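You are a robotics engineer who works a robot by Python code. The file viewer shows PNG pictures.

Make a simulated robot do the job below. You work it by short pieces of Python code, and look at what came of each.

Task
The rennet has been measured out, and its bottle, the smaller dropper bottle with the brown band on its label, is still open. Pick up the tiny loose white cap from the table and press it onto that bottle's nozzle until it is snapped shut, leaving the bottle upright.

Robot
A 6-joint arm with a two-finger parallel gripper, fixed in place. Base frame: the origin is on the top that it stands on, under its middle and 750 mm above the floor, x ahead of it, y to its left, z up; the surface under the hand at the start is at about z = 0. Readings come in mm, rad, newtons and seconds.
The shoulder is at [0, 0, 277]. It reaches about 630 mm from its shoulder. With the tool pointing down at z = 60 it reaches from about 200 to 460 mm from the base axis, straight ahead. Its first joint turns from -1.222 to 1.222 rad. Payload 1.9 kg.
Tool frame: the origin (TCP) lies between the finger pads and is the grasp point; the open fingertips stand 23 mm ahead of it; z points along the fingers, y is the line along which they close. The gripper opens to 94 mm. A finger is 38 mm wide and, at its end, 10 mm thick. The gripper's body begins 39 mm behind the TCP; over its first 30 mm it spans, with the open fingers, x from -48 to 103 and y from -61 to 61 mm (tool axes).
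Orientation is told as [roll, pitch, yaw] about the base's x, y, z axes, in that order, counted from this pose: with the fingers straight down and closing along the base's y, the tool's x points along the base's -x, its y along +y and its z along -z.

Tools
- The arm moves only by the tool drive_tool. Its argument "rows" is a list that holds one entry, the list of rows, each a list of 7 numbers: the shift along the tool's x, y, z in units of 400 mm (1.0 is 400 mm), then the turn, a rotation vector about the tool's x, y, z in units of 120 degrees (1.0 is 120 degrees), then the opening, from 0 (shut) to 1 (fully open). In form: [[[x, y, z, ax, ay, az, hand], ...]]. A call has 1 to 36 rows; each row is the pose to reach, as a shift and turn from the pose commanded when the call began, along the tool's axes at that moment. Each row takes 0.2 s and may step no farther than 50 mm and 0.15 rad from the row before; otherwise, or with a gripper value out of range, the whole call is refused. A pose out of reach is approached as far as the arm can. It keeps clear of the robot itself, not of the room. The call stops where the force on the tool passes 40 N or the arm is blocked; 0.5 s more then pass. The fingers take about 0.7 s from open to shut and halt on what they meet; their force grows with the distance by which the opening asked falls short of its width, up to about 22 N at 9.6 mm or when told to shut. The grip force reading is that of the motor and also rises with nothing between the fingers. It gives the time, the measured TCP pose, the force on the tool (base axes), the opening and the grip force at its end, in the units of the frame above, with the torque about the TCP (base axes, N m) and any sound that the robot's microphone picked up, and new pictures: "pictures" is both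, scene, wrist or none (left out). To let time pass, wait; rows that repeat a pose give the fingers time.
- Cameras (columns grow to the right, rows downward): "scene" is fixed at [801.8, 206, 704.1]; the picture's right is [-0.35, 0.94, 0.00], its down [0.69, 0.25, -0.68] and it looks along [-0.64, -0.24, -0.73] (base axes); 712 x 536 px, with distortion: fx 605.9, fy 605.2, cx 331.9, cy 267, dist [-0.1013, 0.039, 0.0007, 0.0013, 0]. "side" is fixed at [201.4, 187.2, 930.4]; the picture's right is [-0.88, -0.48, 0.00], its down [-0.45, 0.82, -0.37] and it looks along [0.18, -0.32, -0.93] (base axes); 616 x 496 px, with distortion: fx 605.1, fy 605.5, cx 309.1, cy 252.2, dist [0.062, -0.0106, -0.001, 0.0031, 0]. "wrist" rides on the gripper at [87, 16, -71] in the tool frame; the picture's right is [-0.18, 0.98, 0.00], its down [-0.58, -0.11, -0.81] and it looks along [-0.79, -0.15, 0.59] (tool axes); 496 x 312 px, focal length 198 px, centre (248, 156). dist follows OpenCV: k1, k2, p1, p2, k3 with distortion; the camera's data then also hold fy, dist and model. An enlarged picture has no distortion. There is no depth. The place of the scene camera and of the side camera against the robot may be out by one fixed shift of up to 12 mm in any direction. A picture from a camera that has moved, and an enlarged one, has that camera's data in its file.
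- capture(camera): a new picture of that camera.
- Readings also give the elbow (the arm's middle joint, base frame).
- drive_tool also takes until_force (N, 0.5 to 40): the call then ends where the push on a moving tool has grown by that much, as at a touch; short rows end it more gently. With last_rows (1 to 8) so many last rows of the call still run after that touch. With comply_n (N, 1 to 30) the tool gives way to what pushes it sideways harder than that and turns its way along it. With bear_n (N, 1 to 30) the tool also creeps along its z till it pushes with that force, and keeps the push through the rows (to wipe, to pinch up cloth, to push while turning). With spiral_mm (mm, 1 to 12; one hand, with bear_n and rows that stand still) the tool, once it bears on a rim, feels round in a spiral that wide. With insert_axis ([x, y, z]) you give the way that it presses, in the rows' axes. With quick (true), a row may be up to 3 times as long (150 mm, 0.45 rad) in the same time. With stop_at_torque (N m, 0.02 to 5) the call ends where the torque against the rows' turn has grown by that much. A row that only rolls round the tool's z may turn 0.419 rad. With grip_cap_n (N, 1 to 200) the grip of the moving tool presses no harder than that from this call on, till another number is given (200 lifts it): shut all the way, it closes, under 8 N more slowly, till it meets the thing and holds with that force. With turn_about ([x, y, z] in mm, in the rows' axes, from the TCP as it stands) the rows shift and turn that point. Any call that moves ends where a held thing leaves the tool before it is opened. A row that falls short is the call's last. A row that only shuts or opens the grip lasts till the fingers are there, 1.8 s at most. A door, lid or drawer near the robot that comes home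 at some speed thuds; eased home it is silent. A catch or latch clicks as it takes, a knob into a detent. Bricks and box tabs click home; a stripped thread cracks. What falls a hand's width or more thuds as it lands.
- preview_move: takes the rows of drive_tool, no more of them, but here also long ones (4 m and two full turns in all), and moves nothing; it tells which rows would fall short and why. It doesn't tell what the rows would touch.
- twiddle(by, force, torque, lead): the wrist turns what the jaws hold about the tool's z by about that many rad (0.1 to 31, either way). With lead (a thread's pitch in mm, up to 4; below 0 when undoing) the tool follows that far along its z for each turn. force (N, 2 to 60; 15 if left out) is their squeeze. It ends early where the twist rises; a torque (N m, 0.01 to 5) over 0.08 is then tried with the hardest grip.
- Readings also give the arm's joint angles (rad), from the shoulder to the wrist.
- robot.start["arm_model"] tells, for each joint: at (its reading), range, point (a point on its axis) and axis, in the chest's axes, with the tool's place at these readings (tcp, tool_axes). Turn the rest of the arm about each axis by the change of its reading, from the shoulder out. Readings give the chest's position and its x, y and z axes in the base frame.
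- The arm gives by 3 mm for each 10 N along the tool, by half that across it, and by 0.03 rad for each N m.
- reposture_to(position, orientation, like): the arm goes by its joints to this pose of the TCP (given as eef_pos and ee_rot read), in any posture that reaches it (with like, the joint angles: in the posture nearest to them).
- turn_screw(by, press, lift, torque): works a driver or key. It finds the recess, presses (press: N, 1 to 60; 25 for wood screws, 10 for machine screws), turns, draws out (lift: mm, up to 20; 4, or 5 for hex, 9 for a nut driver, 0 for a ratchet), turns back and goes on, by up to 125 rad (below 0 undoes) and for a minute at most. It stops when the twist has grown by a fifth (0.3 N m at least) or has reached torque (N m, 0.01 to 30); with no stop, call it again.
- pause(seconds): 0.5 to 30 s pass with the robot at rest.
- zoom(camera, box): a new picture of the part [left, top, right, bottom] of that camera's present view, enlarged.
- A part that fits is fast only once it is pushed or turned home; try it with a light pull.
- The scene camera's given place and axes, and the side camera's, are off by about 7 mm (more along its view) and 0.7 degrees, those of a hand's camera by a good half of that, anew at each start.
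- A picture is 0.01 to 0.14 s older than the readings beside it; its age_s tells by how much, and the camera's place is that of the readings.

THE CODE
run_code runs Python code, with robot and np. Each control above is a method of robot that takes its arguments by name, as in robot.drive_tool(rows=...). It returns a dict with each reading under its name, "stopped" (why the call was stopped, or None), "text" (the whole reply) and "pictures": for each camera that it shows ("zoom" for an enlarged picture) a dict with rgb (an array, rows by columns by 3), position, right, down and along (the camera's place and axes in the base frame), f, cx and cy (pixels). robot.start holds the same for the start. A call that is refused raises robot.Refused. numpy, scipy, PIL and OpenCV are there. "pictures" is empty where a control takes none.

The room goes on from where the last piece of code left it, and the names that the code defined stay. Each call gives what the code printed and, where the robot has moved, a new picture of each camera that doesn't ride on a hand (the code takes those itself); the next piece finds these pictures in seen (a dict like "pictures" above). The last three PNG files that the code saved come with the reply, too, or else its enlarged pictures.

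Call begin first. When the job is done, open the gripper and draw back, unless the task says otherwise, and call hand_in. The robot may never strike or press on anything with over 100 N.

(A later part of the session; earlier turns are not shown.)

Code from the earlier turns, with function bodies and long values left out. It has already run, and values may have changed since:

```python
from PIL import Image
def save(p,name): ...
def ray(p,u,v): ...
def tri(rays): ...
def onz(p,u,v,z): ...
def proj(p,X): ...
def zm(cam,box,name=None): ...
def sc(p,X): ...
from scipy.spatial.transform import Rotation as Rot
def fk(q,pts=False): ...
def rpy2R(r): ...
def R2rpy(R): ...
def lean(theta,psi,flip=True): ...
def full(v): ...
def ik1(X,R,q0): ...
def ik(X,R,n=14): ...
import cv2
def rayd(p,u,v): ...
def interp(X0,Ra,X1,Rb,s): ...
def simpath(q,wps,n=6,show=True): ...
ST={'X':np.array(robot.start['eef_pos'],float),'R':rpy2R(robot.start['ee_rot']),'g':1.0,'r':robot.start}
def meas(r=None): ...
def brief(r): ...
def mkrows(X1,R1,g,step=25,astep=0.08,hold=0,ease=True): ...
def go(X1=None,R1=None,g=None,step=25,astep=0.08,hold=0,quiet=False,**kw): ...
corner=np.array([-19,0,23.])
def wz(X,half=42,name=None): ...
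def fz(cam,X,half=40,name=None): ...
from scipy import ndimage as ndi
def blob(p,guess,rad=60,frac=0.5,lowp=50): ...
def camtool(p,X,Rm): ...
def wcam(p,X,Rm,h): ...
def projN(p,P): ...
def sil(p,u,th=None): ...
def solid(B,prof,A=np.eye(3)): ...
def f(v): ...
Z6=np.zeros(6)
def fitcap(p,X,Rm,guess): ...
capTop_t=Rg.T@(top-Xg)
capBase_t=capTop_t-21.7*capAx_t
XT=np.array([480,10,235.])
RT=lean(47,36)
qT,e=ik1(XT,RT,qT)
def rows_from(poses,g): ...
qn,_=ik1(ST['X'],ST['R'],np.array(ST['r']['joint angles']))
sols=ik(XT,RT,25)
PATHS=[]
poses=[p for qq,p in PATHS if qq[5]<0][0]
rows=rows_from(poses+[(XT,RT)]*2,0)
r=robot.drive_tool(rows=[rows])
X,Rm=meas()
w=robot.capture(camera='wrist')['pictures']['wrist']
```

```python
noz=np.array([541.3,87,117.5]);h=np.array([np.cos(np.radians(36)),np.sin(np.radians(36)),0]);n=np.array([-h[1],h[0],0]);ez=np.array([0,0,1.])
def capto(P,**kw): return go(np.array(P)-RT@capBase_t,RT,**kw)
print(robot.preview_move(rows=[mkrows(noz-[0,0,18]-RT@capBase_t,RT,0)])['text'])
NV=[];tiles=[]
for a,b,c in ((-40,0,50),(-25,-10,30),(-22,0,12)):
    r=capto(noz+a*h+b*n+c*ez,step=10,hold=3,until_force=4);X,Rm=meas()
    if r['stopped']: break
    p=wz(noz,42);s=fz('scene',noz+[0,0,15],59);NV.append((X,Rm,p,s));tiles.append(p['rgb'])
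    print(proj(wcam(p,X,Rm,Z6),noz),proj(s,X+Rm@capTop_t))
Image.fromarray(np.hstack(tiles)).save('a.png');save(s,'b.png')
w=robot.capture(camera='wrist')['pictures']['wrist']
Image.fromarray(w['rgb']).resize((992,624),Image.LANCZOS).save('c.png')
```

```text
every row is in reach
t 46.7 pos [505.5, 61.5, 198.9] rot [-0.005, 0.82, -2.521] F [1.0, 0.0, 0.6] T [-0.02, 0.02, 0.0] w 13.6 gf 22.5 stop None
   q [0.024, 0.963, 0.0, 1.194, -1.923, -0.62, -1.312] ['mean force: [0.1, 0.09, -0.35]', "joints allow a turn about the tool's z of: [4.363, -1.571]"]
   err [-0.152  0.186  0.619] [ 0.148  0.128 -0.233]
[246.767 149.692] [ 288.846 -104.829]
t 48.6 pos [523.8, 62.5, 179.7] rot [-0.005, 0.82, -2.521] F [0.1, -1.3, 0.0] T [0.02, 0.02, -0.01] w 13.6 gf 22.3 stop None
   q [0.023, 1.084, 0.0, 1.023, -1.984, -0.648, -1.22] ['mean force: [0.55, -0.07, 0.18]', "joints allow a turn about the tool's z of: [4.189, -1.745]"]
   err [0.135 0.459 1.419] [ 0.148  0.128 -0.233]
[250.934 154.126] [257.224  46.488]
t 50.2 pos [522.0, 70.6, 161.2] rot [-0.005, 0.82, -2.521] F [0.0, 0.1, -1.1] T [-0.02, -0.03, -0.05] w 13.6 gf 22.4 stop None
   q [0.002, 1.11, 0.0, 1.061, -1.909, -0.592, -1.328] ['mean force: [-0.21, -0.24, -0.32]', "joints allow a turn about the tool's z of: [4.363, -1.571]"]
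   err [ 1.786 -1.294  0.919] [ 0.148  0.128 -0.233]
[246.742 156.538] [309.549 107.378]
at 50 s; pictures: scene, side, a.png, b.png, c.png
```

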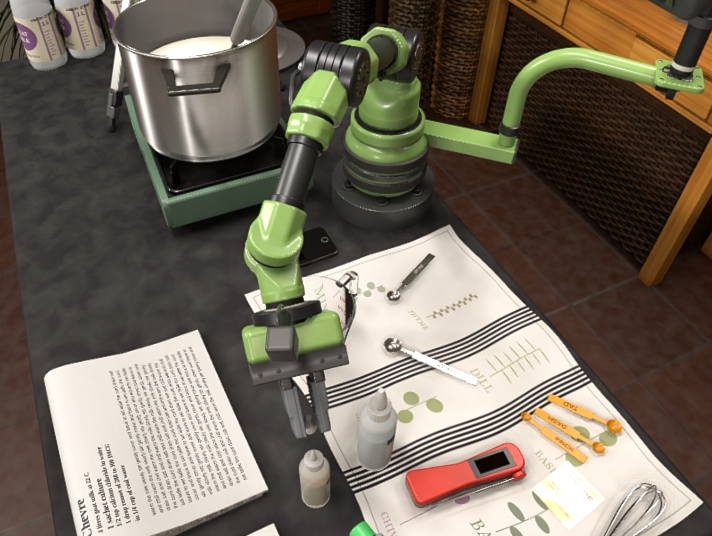

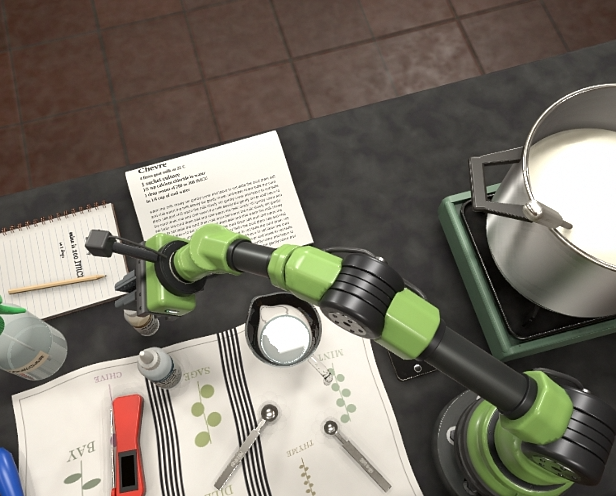

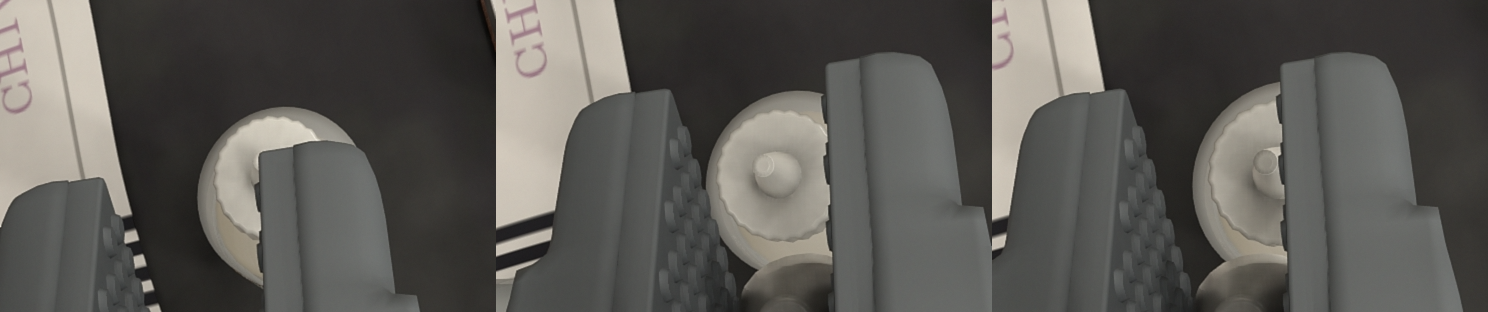

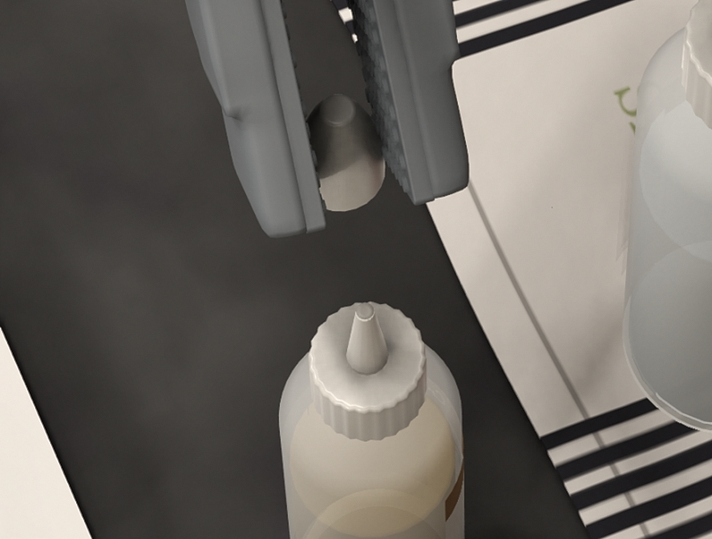

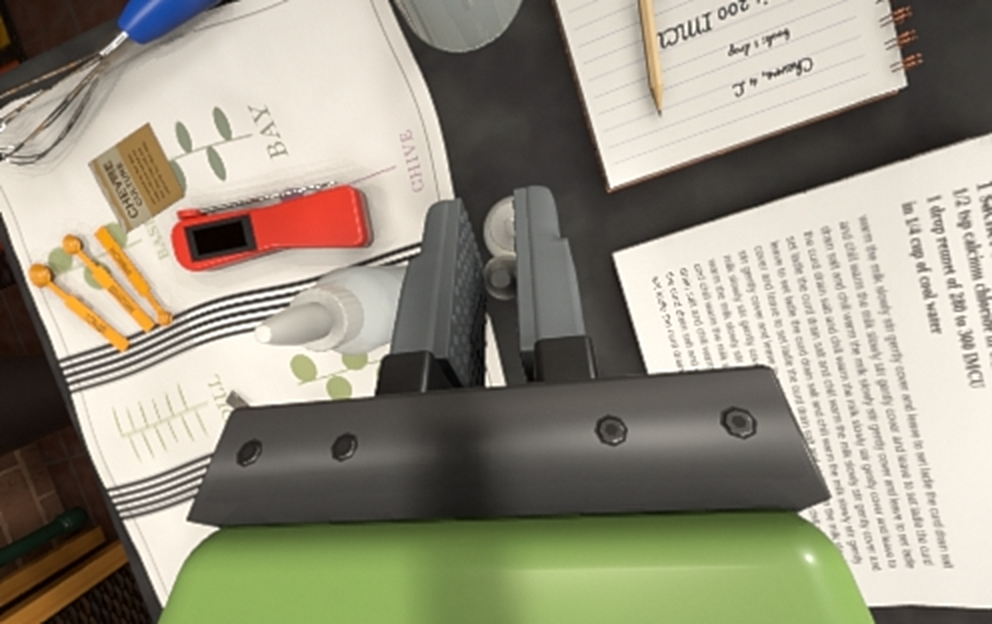

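```python
def crop(p,c,hw,k=6,marks=()):
    x0,y0=int(c[0]-hw),int(c[1]-hw)
    im=cv2.resize(np.ascontiguousarray(p['rgb'][y0:y0+2*hw,x0:x0+2*hw]),None,fx=k,fy=k,interpolation=cv2.INTER_CUBIC)
    im=np.clip((im.astype(float)-im.min())*255/(im.max()-im.min()),0,255).astype(np.uint8)
    for m in marks:
        cv2.drawMarker(im,(int((m[0]-x0+.5)*k),int((m[1]-y0+.5)*k)),(255,0,0),cv2.MARKER_CROSS,14,1)
    return im
X,Rm,p,s=NV[2]
def rel(X,Rm,p,s,uw,us_cap,us_noz):
    c=wcam(p,X,Rm,Z6);T=X+Rm@capTop_t
    o,d=ray(s,*us_cap);sh=(T-o)-d*((T-o)@d)
    o2,d2=ray(s,*us_noz)
    N,e=tri([ray(c,*uw),(o2+sh,d2)])
    D=N-(X+Rm@capBase_t)
    print('nozzle',N,'res',np.round(e,2),'rel h,n,z',D@h,D@n,D[2],'shift',sh)
    return N,D
N,D=rel(X,Rm,p,s,(273,161.5),(338,108),(364.5,310))
X2,Rm2,p2,s2=NV[1]
print(onz(wcam(p2,X2,Rm2,Z6),765-496,165,N[2]))
Image.fromarray(np.hstack([crop(p,(273,161),30,marks=[(273,161.5)]),crop(s,(338,108),30,marks=[(338,108)]),crop(s,(364,310),30,marks=[(364.5,310)])])).save('a.png');save(s2,'b.png')
```

```text
nozzle [542.4    83.645 116.923] res [0.04 0.04] rel h,n,z 20.243071162308997 -1.3534090123323808 -13.494433474910394 shift [ 1.704 -4.609  0.215]
[541.175  83.94  116.923]
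at 50 s; pictures: a.png, b.png
```

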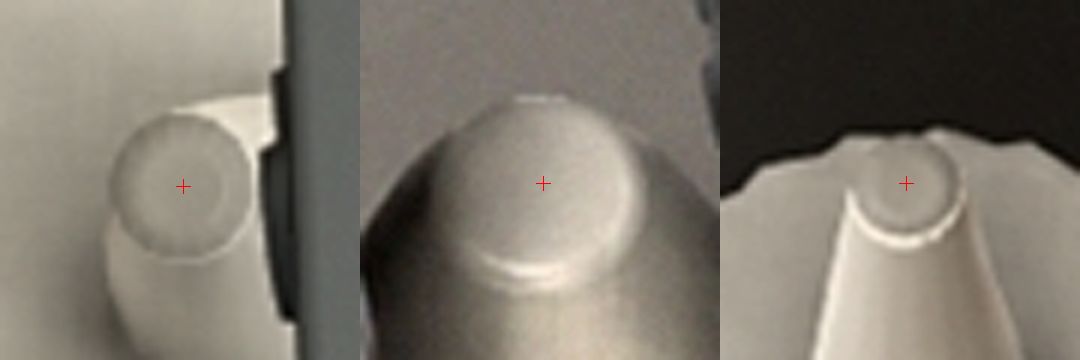

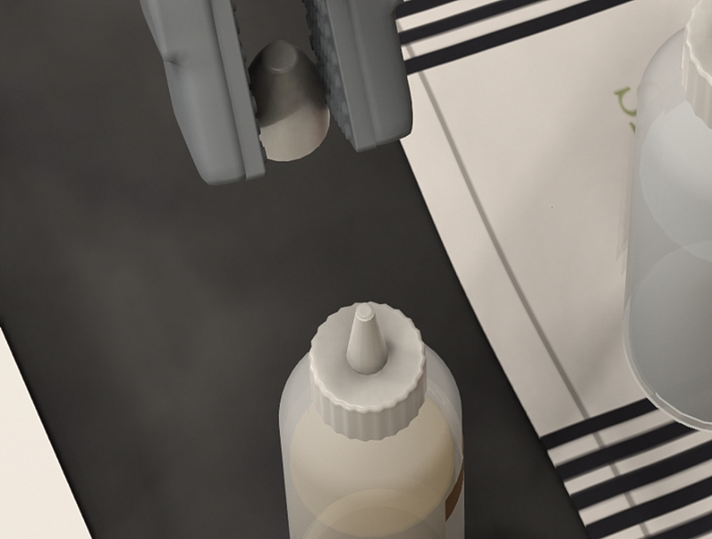

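```python
go(ST['X']+[D[0],D[1],0]+[0,0,-3],step=3,hold=1,until_force=2.5,quiet=True)
r=go(ST['X']+[0,0,-6.5],step=1.5,hold=3,until_force=2.5)
def look():
    X,Rm=meas();p=zm('wrist',[211,113,295,166]);s=fz('scene',noz+[0,0,15],59);return X,Rm,p,s
def overlay(X,Rm,p,Nrel):
    c=wcam(p,X,Rm,Z6);B=X+Rm@capBase_t;k=2
    im=cv2.resize(np.clip(p['rgb'].astype(float)*1.5,0,255).astype(np.uint8),None,fx=k,fy=k,interpolation=cv2.INTER_CUBIC)
    for P,col in ((solid(B+Nrel,[(10.3,-16.5)]),(255,0,0)),(solid(B,[(7.8,0)]),(0,255,0)),(solid(B,[(2.8,21.7)]),(0,255,0))):
        for u in projN(c,P): cv2.circle(im,(int((u[0]+.5)*k),int((u[1]+.5)*k)),1,col,-1)
    return im
X,Rm,p,s=look();V1=(X,Rm,p,s)
Image.fromarray(overlay(X,Rm,p,np.array([0,0,-4.]))).save('a.png');save(s,'b.png')
```

```text
t 53.8 pos [537.9, 82.9, 152.0] rot [-0.004, 0.819, -2.519] F [0.3, 0.4, -0.4] T [0.01, 0.0, -0.01] w 13.6 gf 22.0 stop None
   q [-0.024, 1.223, 0.0, 0.848, -2.049, -0.632, -1.127] ['mean force: [0.16, -0.05, -0.07]', "joints allow a turn about the tool's z of: [4.014, -1.745]"]
   err [0.514 0.202 1.219] [ 0.083  0.152 -0.161]
at 54 s; pictures: scene, side, a.png, b.png
```

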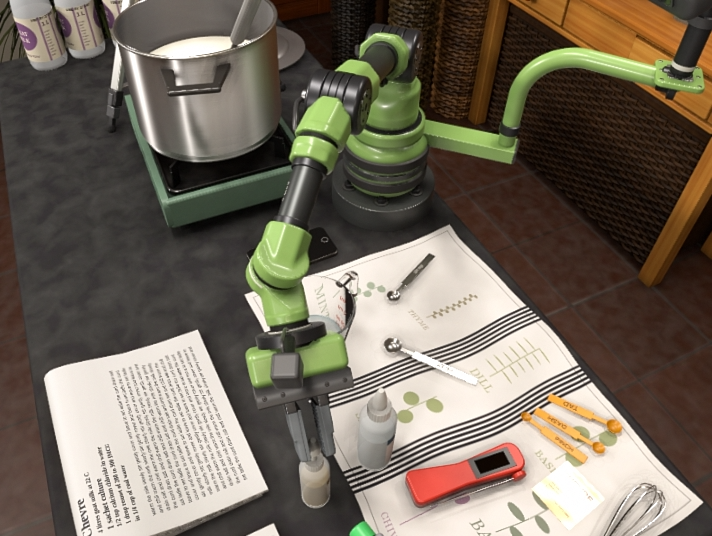

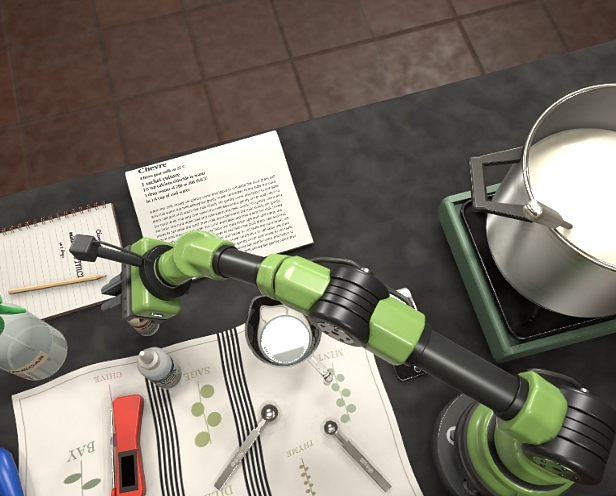

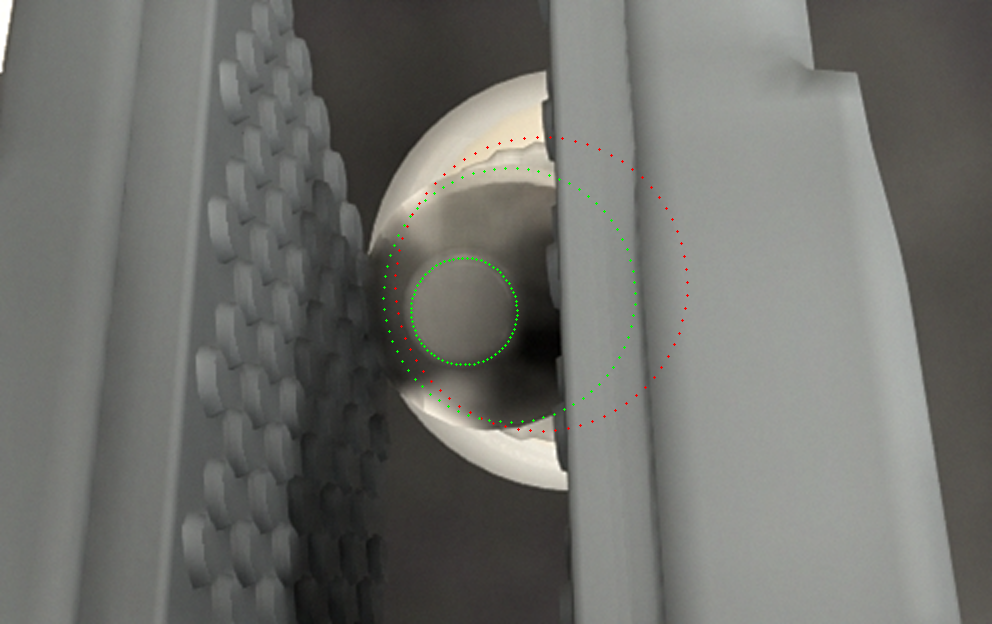

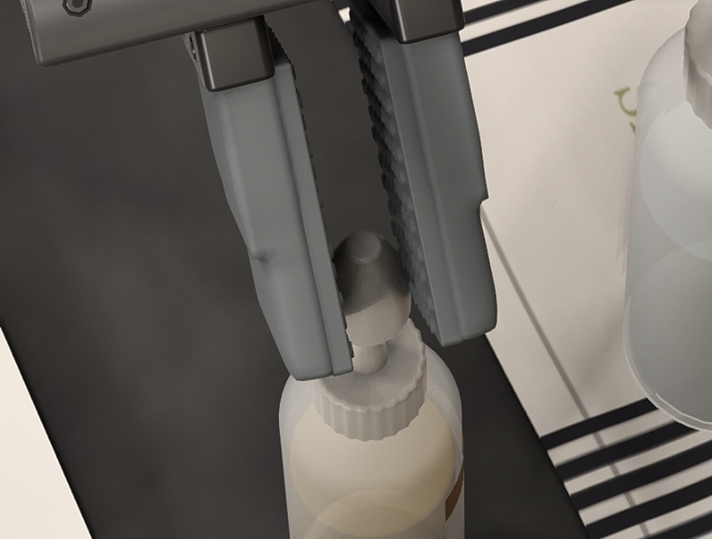

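```python
r=go(ST['X']-0.5*h-0.15*n+[0,0,-10],step=1.0,hold=3,until_force=2.0)
X,Rm,p,s=look();V2=(X,Rm,p,s)
Image.fromarray(overlay(X,Rm,p,np.array([0,0,6.]))).save('a.png');save(s,'b.png')
s2=fz('scene',noz+[0,0,-30],59,'c.png')
```

```text
t 56.8 pos [538.4, 82.7, 141.1] rot [-0.004, 0.819, -2.519] F [0.0, 0.7, -0.4] T [0.0, 0.0, 0.01] w 13.6 gf 22.3 stop None
   q [-0.024, 1.248, 0.0, 0.843, -2.028, -0.62, -1.159] ['mean force: [-0.42, 0.26, 0.11]', "joints allow a turn about the tool's z of: [4.189, -1.745]"]
   err [1.33  0.417 0.319] [ 0.083  0.152 -0.161]
at 57 s; pictures: scene, side, a.png, b.png, c.png
```

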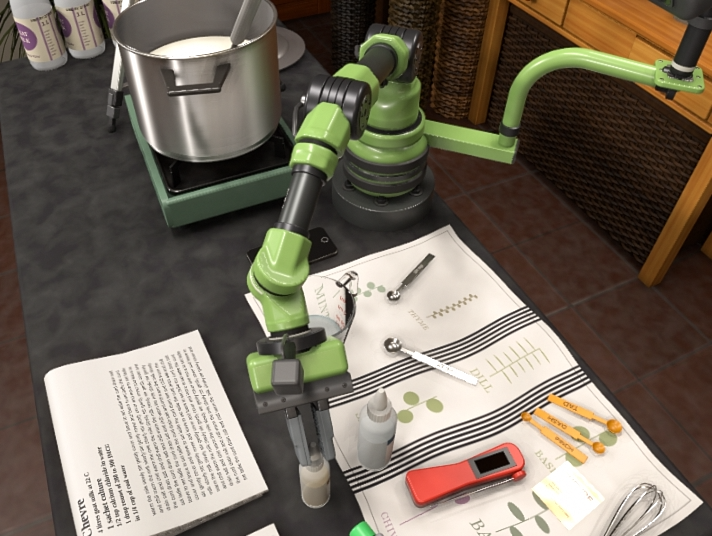

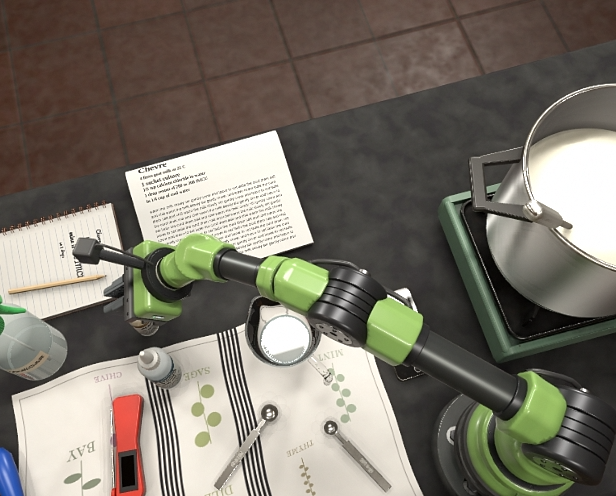

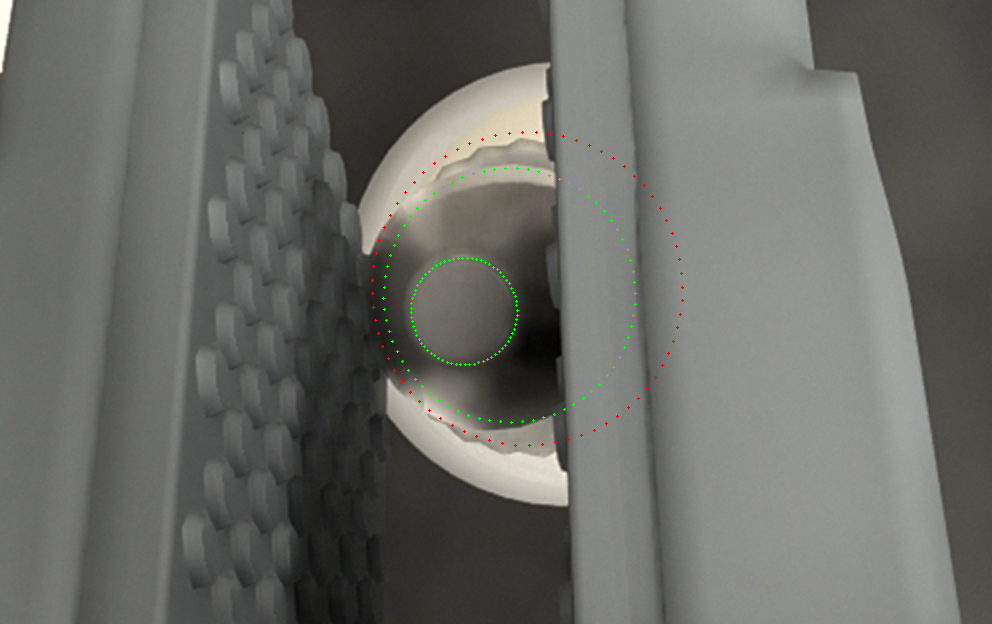

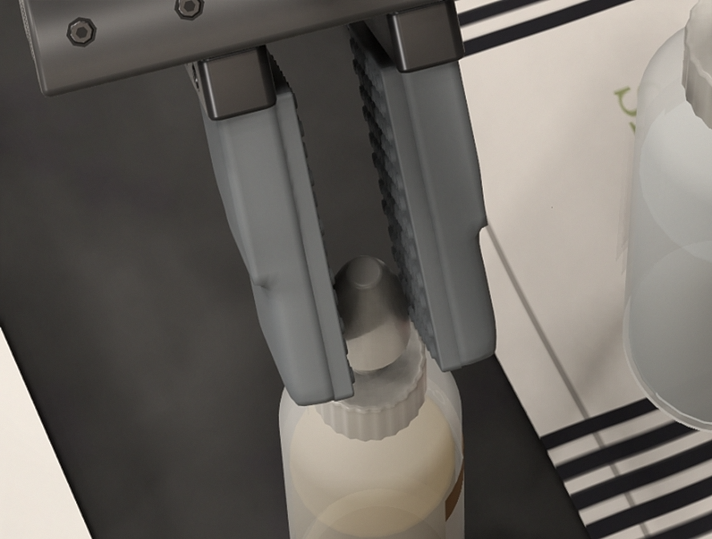

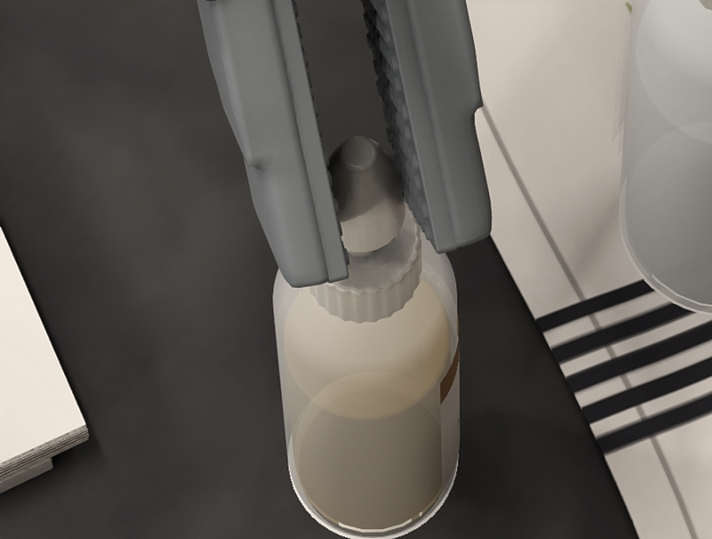

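```python
r=go(ST['X']-0.6*h-0.1*n+[0,0,-4],step=0.8,hold=3,until_force=2.0)
X,Rm,p,s=look();V3=(X,Rm,p,s)
Image.fromarray(overlay(X,Rm,p,np.array([0,0,10.]))).save('a.png');save(s,'b.png')
```

```text
t 58.8 pos [539.1, 81.1, 137.1] rot [-0.004, 0.819, -2.519] F [-0.4, -0.2, 0.5] T [0.01, 0.0, 0.0] w 13.6 gf 22.5 stop None
   q [-0.021, 1.257, 0.0, 0.846, -2.012, -0.613, -1.183] ['mean force: [0.27, 0.34, 0.25]', "joints allow a turn about the tool's z of: [4.189, -1.745]"]
   err [ 2.457 -0.749  0.319] [ 0.083  0.152 -0.161]
at 59 s; pictures: scene, side, a.png, b.png
```

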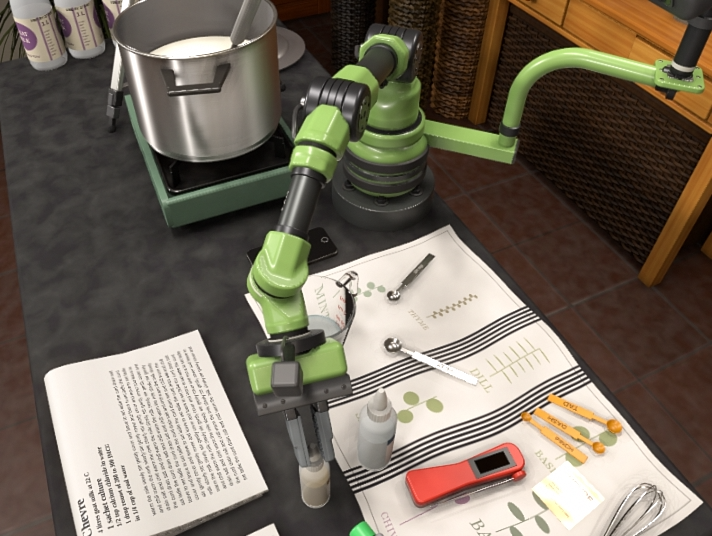

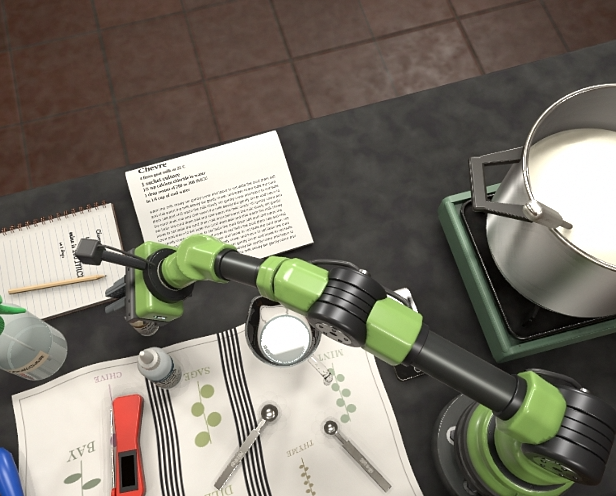

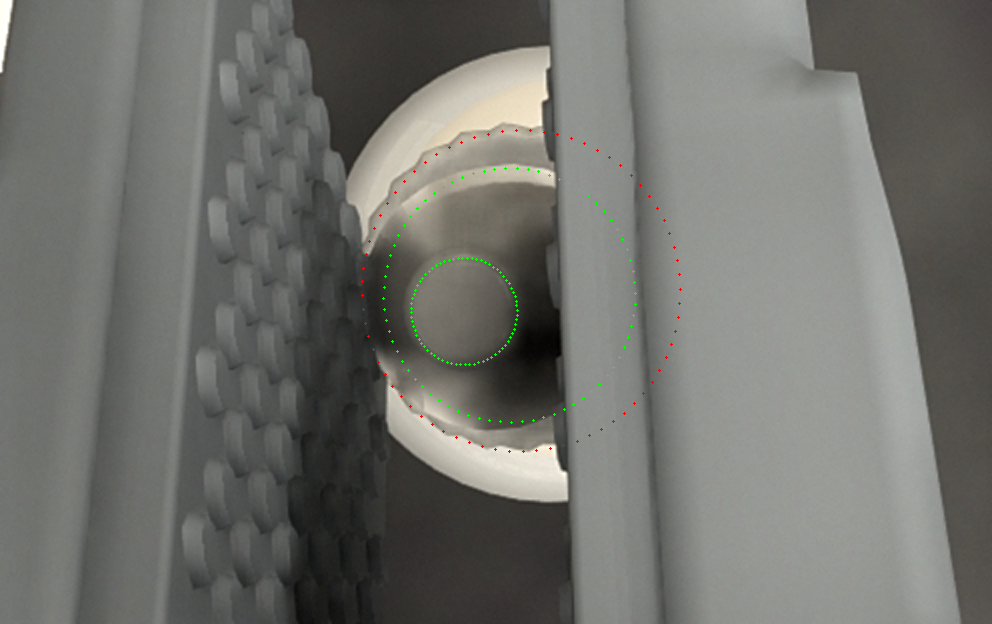

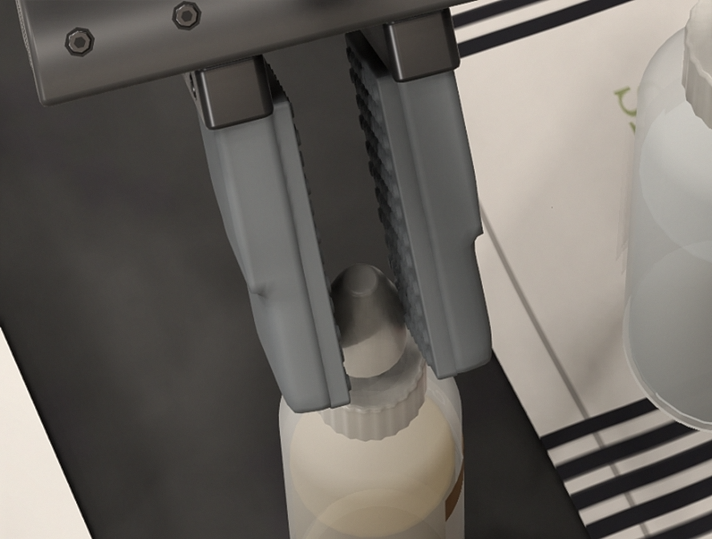

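```python
Xc0=ST['X'].copy()
r=go(ST['X']+0.15*h+0.15*n+[0,0,-9],step=0.5,hold=2,until_force=2.5)
ST['R']=RT
X,Rm,p,s=look();V4=(X,Rm,p,s)
Image.fromarray(overlay(X,Rm,p,np.array([0,0,10.+137.1-X[2]]))).save('a.png');save(s,'b.png')
```

```text
t 63.4 pos [537.7, 81.9, 129.1] rot [-0.004, 0.819, -2.519] F [1.1, -1.3, 0.8] T [-0.02, -0.06, 0.05] w 13.6 gf 22.0 stop stopped in row 20: the force on the tool changed by as much as was asked; the commanded pose now lies on the row's line, as far along as the tool got
   q [-0.023, 1.279, 0.0, 0.836, -1.998, -0.604, -1.203] ["joints allow a turn about the tool's z of: [4.189, -1.745]", "stopped in row 20: the force on the tool changed by as much as was asked; the commanded pose now lies on the row's line, as far along as the tool got"]
   err [ 1.023 -0.159  1.319] [ 0.083  0.152 -0.161]
at 63 s; pictures: scene, side, a.png, b.png
```

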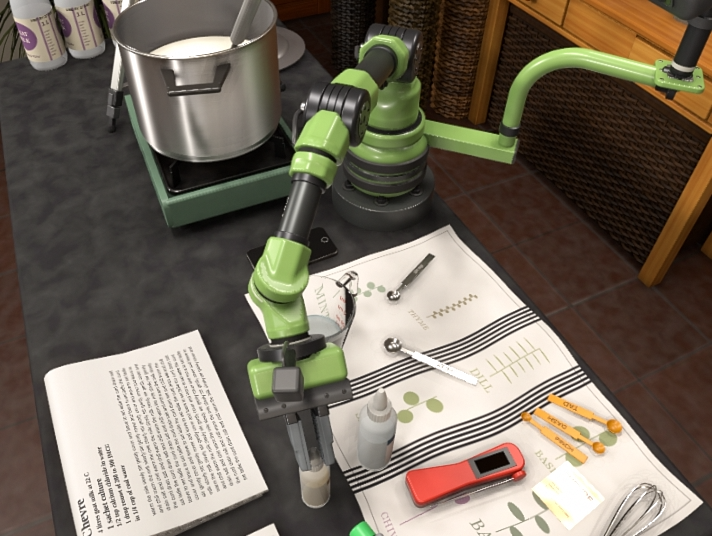

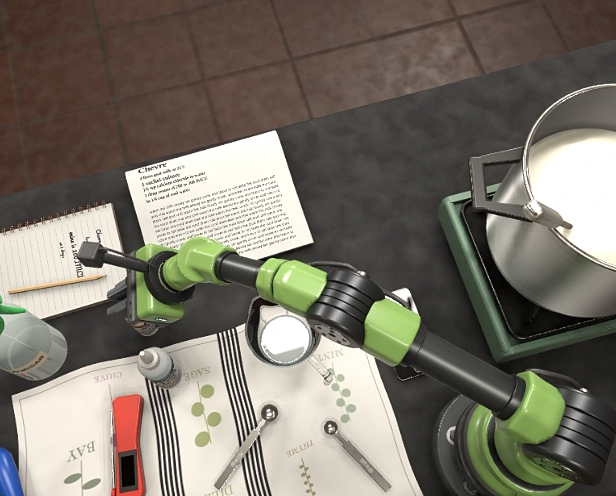

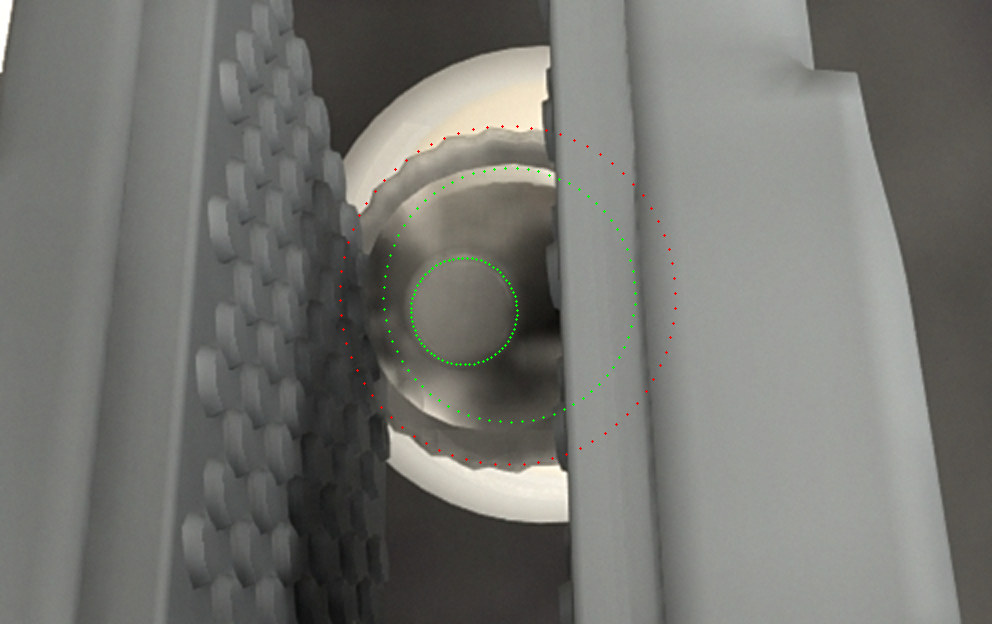

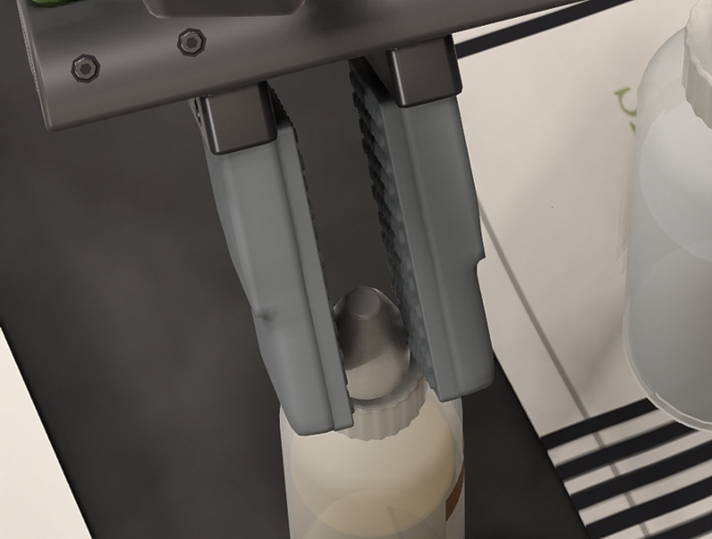

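```python
import re
def mf(r):
    m=re.search(r'mean force: \[(.*?)\]',r['text']);return np.array([float(x) for x in m.group(1).split(',')]) if m else np.array(r['force'])
tiles=[]
def tile():
    s=fz('scene',noz+[0,0,15],59);return cv2.resize(np.ascontiguousarray(s['rgb'][260:460,290:440]),None,fx=2,fy=2,interpolation=cv2.INTER_CUBIC)
tiles.append(tile())
for i in range(4):
    r=go(ST['X']+0.15*h+[0,0,-0.7],step=0.35,hold=3,quiet=True);brief(r)
    tiles.append(tile())
    if r['stopped'] or mf(r)[2]>12 or 'click' in r['text'] or 'sound' in r['text']: break
Image.fromarray(np.hstack(tiles)).save('b.png')
X,Rm,p,s=look()
Image.fromarray(overlay(X,Rm,p,np.array([0,0,16.5]))).save('a.png')
```

```text
t 64.6 pos [537.8, 81.8, 129.0] rot [-0.007, 0.819, -2.52] F [-0.5, 0.1, 2.5] T [0.01, -0.03, 0.0] w 13.6 gf 22.3 stop None
   q [-0.023, 1.279, 0.0, 0.836, -1.995, -0.604, -1.206] ['mean force: [0.12, 0.0, 2.39]', "joints allow a turn about the tool's z of: [4.189, -1.745]"]
t 65.9 pos [537.8, 81.8, 129.0] rot [-0.007, 0.819, -2.52] F [-0.5, 0.3, 3.5] T [0.02, -0.02, 0.01] w 13.6 gf 21.8 stop None
   q [-0.023, 1.279, 0.0, 0.836, -1.995, -0.604, -1.206] ['mean force: [0.12, -0.04, 2.51]', "joints allow a turn about the tool's z of: [4.189, -1.745]"]
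t 67.2 pos [538.1, 81.7, 128.9] rot [-0.004, 0.82, -2.52] F [-0.8, 0.7, 4.5] T [0.05, -0.03, 0.01] w 13.6 gf 22.0 stop None
   q [-0.023, 1.281, 0.0, 0.834, -1.993, -0.604, -1.208] ['mean force: [-0.59, 0.1, 4.47]', "joints allow a turn about the tool's z of: [4.189, -1.745]"]
t 68.5 pos [539.9, 81.0, 131.2] rot [-0.004, 0.82, -2.52] F [-0.8, 0.1, 7.4] T [0.03, 0.0, 0.01] w 13.6 gf 22.0 stop None
   q [-0.023, 1.288, 0.0, 0.817, -2.005, -0.609, -1.192] ['mean force: [-0.99, -0.36, 7.54]', "joints allow a turn about the tool's z of: [4.189, -1.745]"]
at 69 s; pictures: scene, side, b.png, a.png
```

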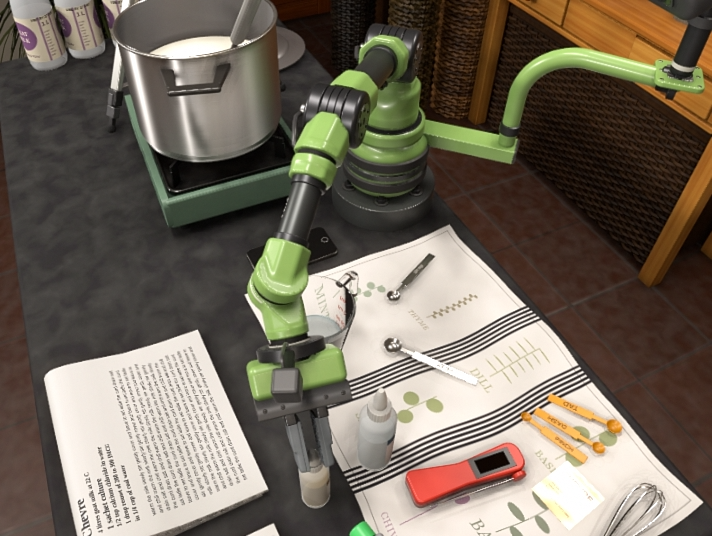

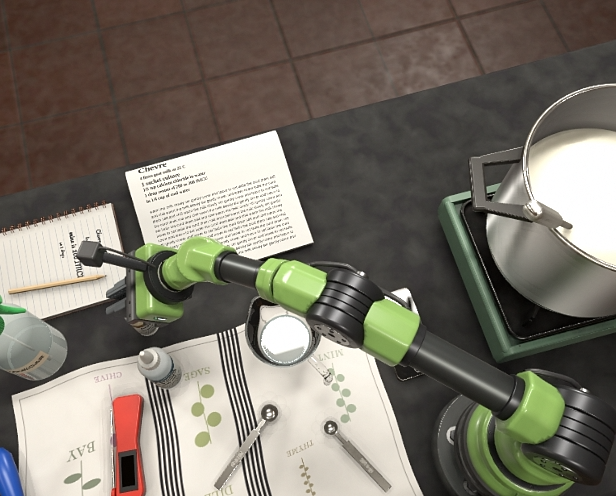

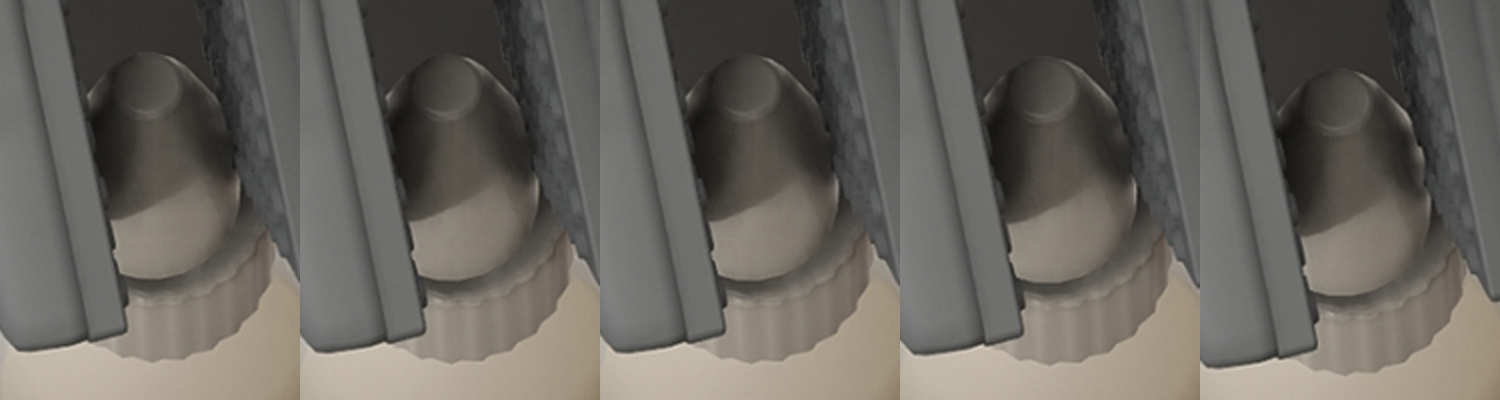

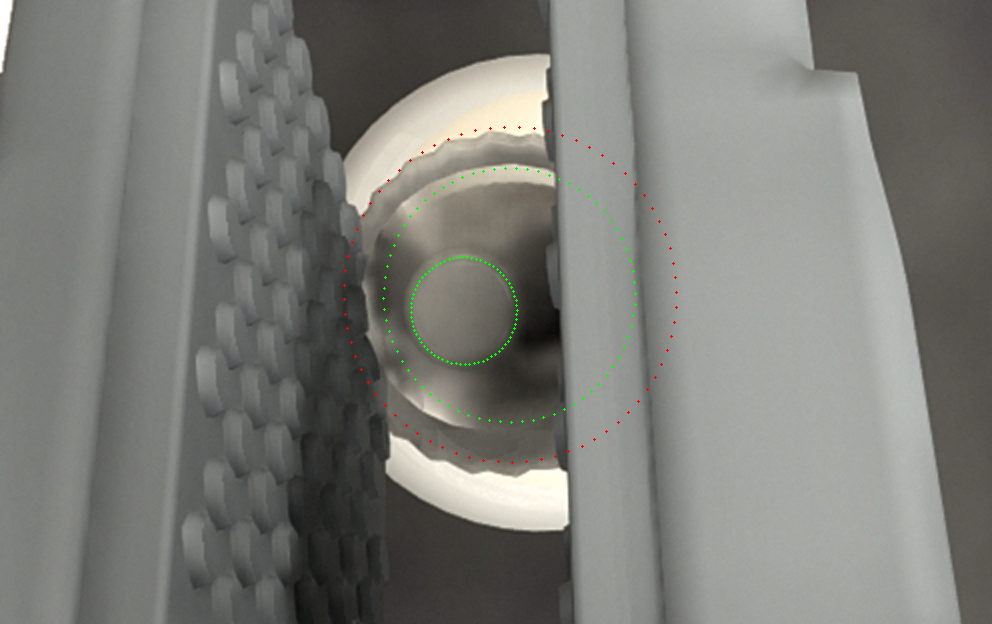

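```python
ref=V3[3]
def collar(s):
    g0=ref['rgb'].astype(np.float32).mean(2);g=s['rgb'].astype(np.float32).mean(2)
    hp=lambda a: ndi.gaussian_filter(a,.8)-ndi.gaussian_filter(a,5)
    T=hp(g0)[420:446,358:402];m=cv2.matchTemplate(hp(g)[400:466,338:422],T,cv2.TM_CCOEFF_NORMED)
    m=cv2.resize(m,None,fx=4,fy=4,interpolation=cv2.INTER_CUBIC);_,v,_,l=cv2.minMaxLoc(m)
    d=np.array([(l[0]+.5)/4-.5-20,(l[1]+.5)/4-.5-20])
    sh=onz(s,372+d[0],430+d[1],92)-onz(s,372,430,92)
    return np.array([sh@h,sh@n]),v
print(collar(s))
tiles=[tile()]
for i in range(5):
    s=fz('scene',noz+[0,0,15],59);e,v=collar(s)
    c=np.clip(-0.6*e,-0.7,0.7) if v>.6 else np.zeros(2)
    r=go(ST['X']+c[0]*h+c[1]*n+[0,0,-0.6],step=0.35,hold=3,quiet=True);brief(r)
    print('   collar shift',collar(fz('scene',noz+[0,0,15],59)))
    tiles.append(tile())
    if r['stopped'] or mf(r)[2]>14 or 'click' in r['text'] or 'sound' in r['text']: break
Image.fromarray(np.hstack(tiles)).save('b.png')
X,Rm,p,s=look()
Image.fromarray(overlay(X,Rm,p,np.array([0,0,16.5]))).save('a.png')
```

```text
(array([ 0.981, -0.875]), 1.0008718967437744)
t 69.8 pos [537.9, 81.2, 130.0] rot [-0.003, 0.824, -2.52] F [-1.1, -0.9, 6.8] T [0.01, -0.05, 0.02] w 13.6 gf 22.0 stop None
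   q [-0.023, 1.278, 0.0, 0.841, -1.986, -0.599, -1.22] ['mean force: [0.19, 0.09, 6.93]', "joints allow a turn about the tool's z of: [4.189, -1.745]"]
   collar shift (array([0.097, 0.09 ]), 1.0044119358062744)
t 70.9 pos [538.1, 81.5, 130.0] rot [-0.003, 0.824, -2.52] F [-0.5, -0.7, 9.9] T [-0.04, 0.0, 0.03] w 13.6 gf 21.4 stop None
   q [-0.024, 1.279, 0.0, 0.836, -1.99, -0.599, -1.215] ['mean force: [-0.49, -0.73, 8.87]', "joints allow a turn about the tool's z of: [4.189, -1.745]", 'heard: snap']
   collar shift (array([ 0.501, -0.014]), 1.000817060470581)
t 72.0 pos [539.6, 81.2, 128.1] rot [-0.005, 0.824, -2.522] F [-1.3, -0.5, 9.7] T [-0.01, 0.03, 0.01] w 13.6 gf 21.9 stop None
   q [-0.023, 1.283, 0.0, 0.829, -1.993, -0.604, -1.206] ['mean force: [-1.08, -0.21, 9.43]', "joints allow a turn about the tool's z of: [4.189, -1.745]"]
   collar shift (array([ 0.572, -0.447]), 1.0019959211349487)
t 73.3 pos [538.7, 81.3, 130.0] rot [-0.001, 0.826, -2.518] F [-0.2, 0.0, 9.7] T [0.02, -0.04, -0.02] w 13.6 gf 21.6 stop None
   q [-0.023, 1.278, 0.0, 0.846, -1.976, -0.593, -1.232] ['mean force: [0.39, -0.12, 10.83]', "joints allow a turn about the tool's z of: [4.189, -1.745]"]
   collar shift (array([0.22 , 0.012]), 0.9970259666442871)
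t 74.4 pos [538.7, 81.3, 130.0] rot [-0.001, 0.826, -2.518] F [0.0, 0.0, 11.1] T [0.04, -0.01, -0.03] w 13.6 gf 21.7 stop None
   q [-0.023, 1.278, 0.0, 0.846, -1.977, -0.593, -1.232] ['mean force: [-0.09, -0.28, 10.7]', "joints allow a turn about the tool's z of: [4.189, -1.745]"]
   collar shift (array([0.22 , 0.012]), 0.9971092343330383)
at 74 s; pictures: scene, side, b.png, a.png
```

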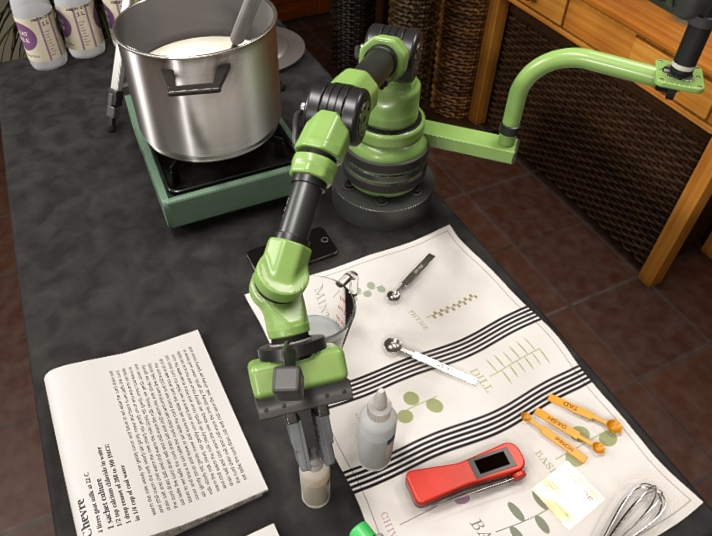

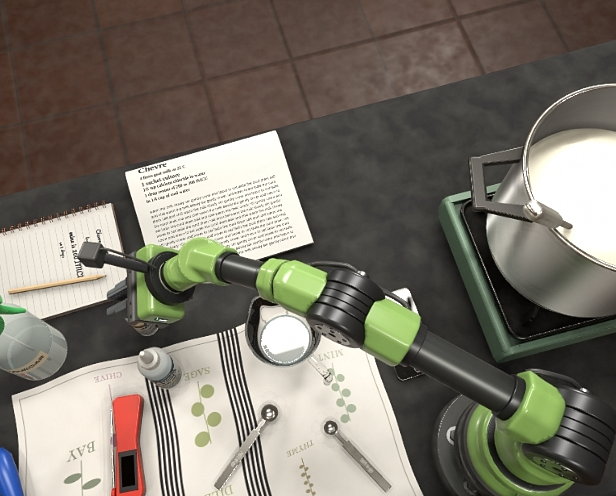

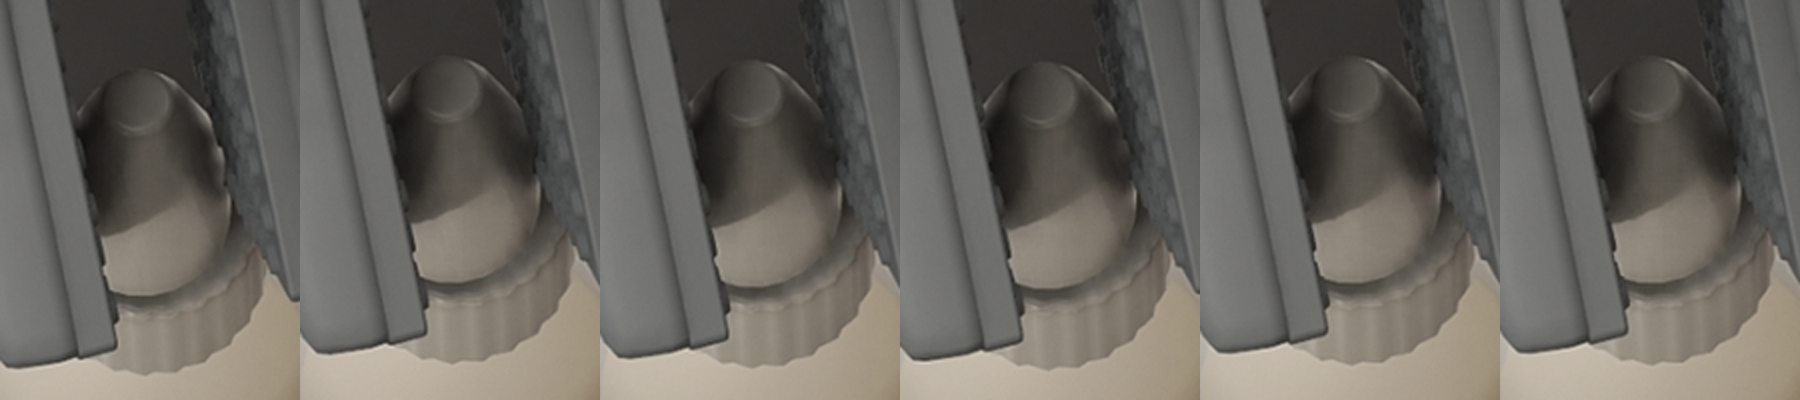

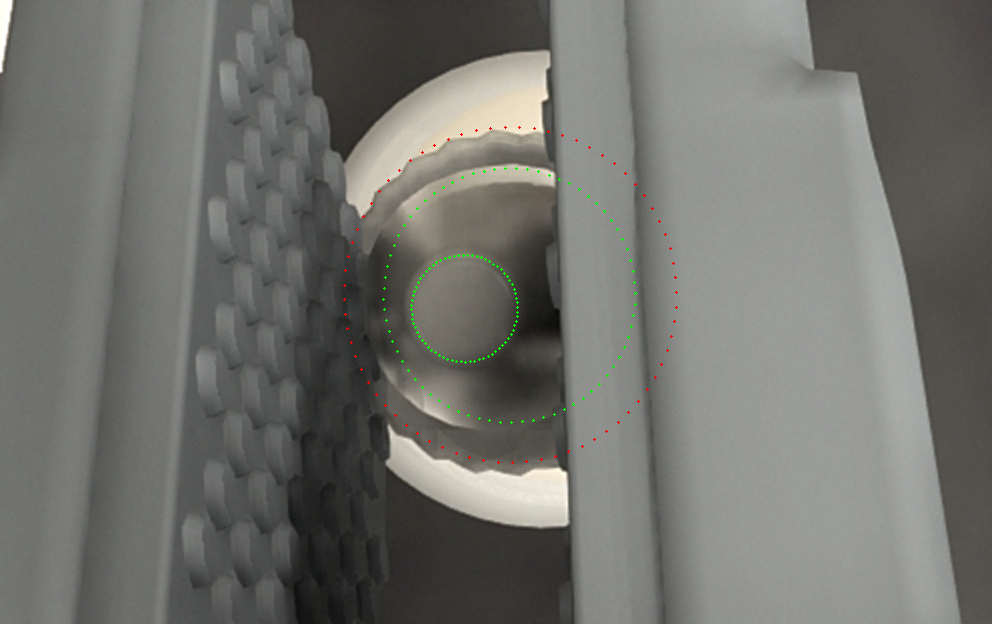

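```python
tiles=[tile()]
for i in range(9):
    e,v=collar(fz('scene',noz+[0,0,15],59))
    c=np.clip(-0.5*e,-0.5,0.5) if v>.6 else np.zeros(2)
    r=go(ST['X']+c[0]*h+c[1]*n+[0,0,0.7],step=0.35,hold=3,quiet=True)
    print(r['eef_pos'],mf(r),r['stopped'],[l for l in r['text'].split('\n') if 'heard' in l],collar(fz('scene',noz+[0,0,15],59)))
    if r['stopped'] or mf(r)[2]<1.0: break
tiles.append(tile())
sA=fz('scene',noz+[0,0,-50],59,'b.png')
```

```text
[538.7, 80.9, 130.0] [-0.17  0.98 10.4 ] None [] (array([ 0.034, -0.308]), 1.003692388534546)
[538.5, 81.2, 130.1] [ 0.76 -0.01  8.24] None [] (array([ 0.016, -0.027]), 0.9941823482513428)
[538.2, 81.4, 130.2] [ 0.95 -0.28  6.24] None [] (array([-0.082,  0.136]), 0.9938439130783081)
[538.2, 81.0, 130.2] [0.68 0.43 5.86] None [] (array([-0.277, -0.044]), 1.0019762516021729)
[537.7, 81.8, 131.1] [0.46 0.79 4.25] None [] (array([-0.538, -0.115]), 0.9989421367645264)
[537.5, 81.7, 130.0] [ 0.54 -0.01  4.29] None [] (array([-0.037,  0.125]), 0.9997764825820923)
[537.7, 81.5, 130.2] [-0.06 -0.34  3.04] None [] (array([ 0.094, -0.093]), 1.002899169921875)
[537.7, 81.5, 130.2] [-0.56  0.07  3.2 ] None [] (array([ 0.094, -0.093]), 1.0030715465545654)
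[537.7, 81.5, 130.2] [-0.26 -0.36  2.95] None [] (array([ 0.094, -0.093]), 1.0010310411453247)
at 86 s; pictures: scene, side, b.png
```

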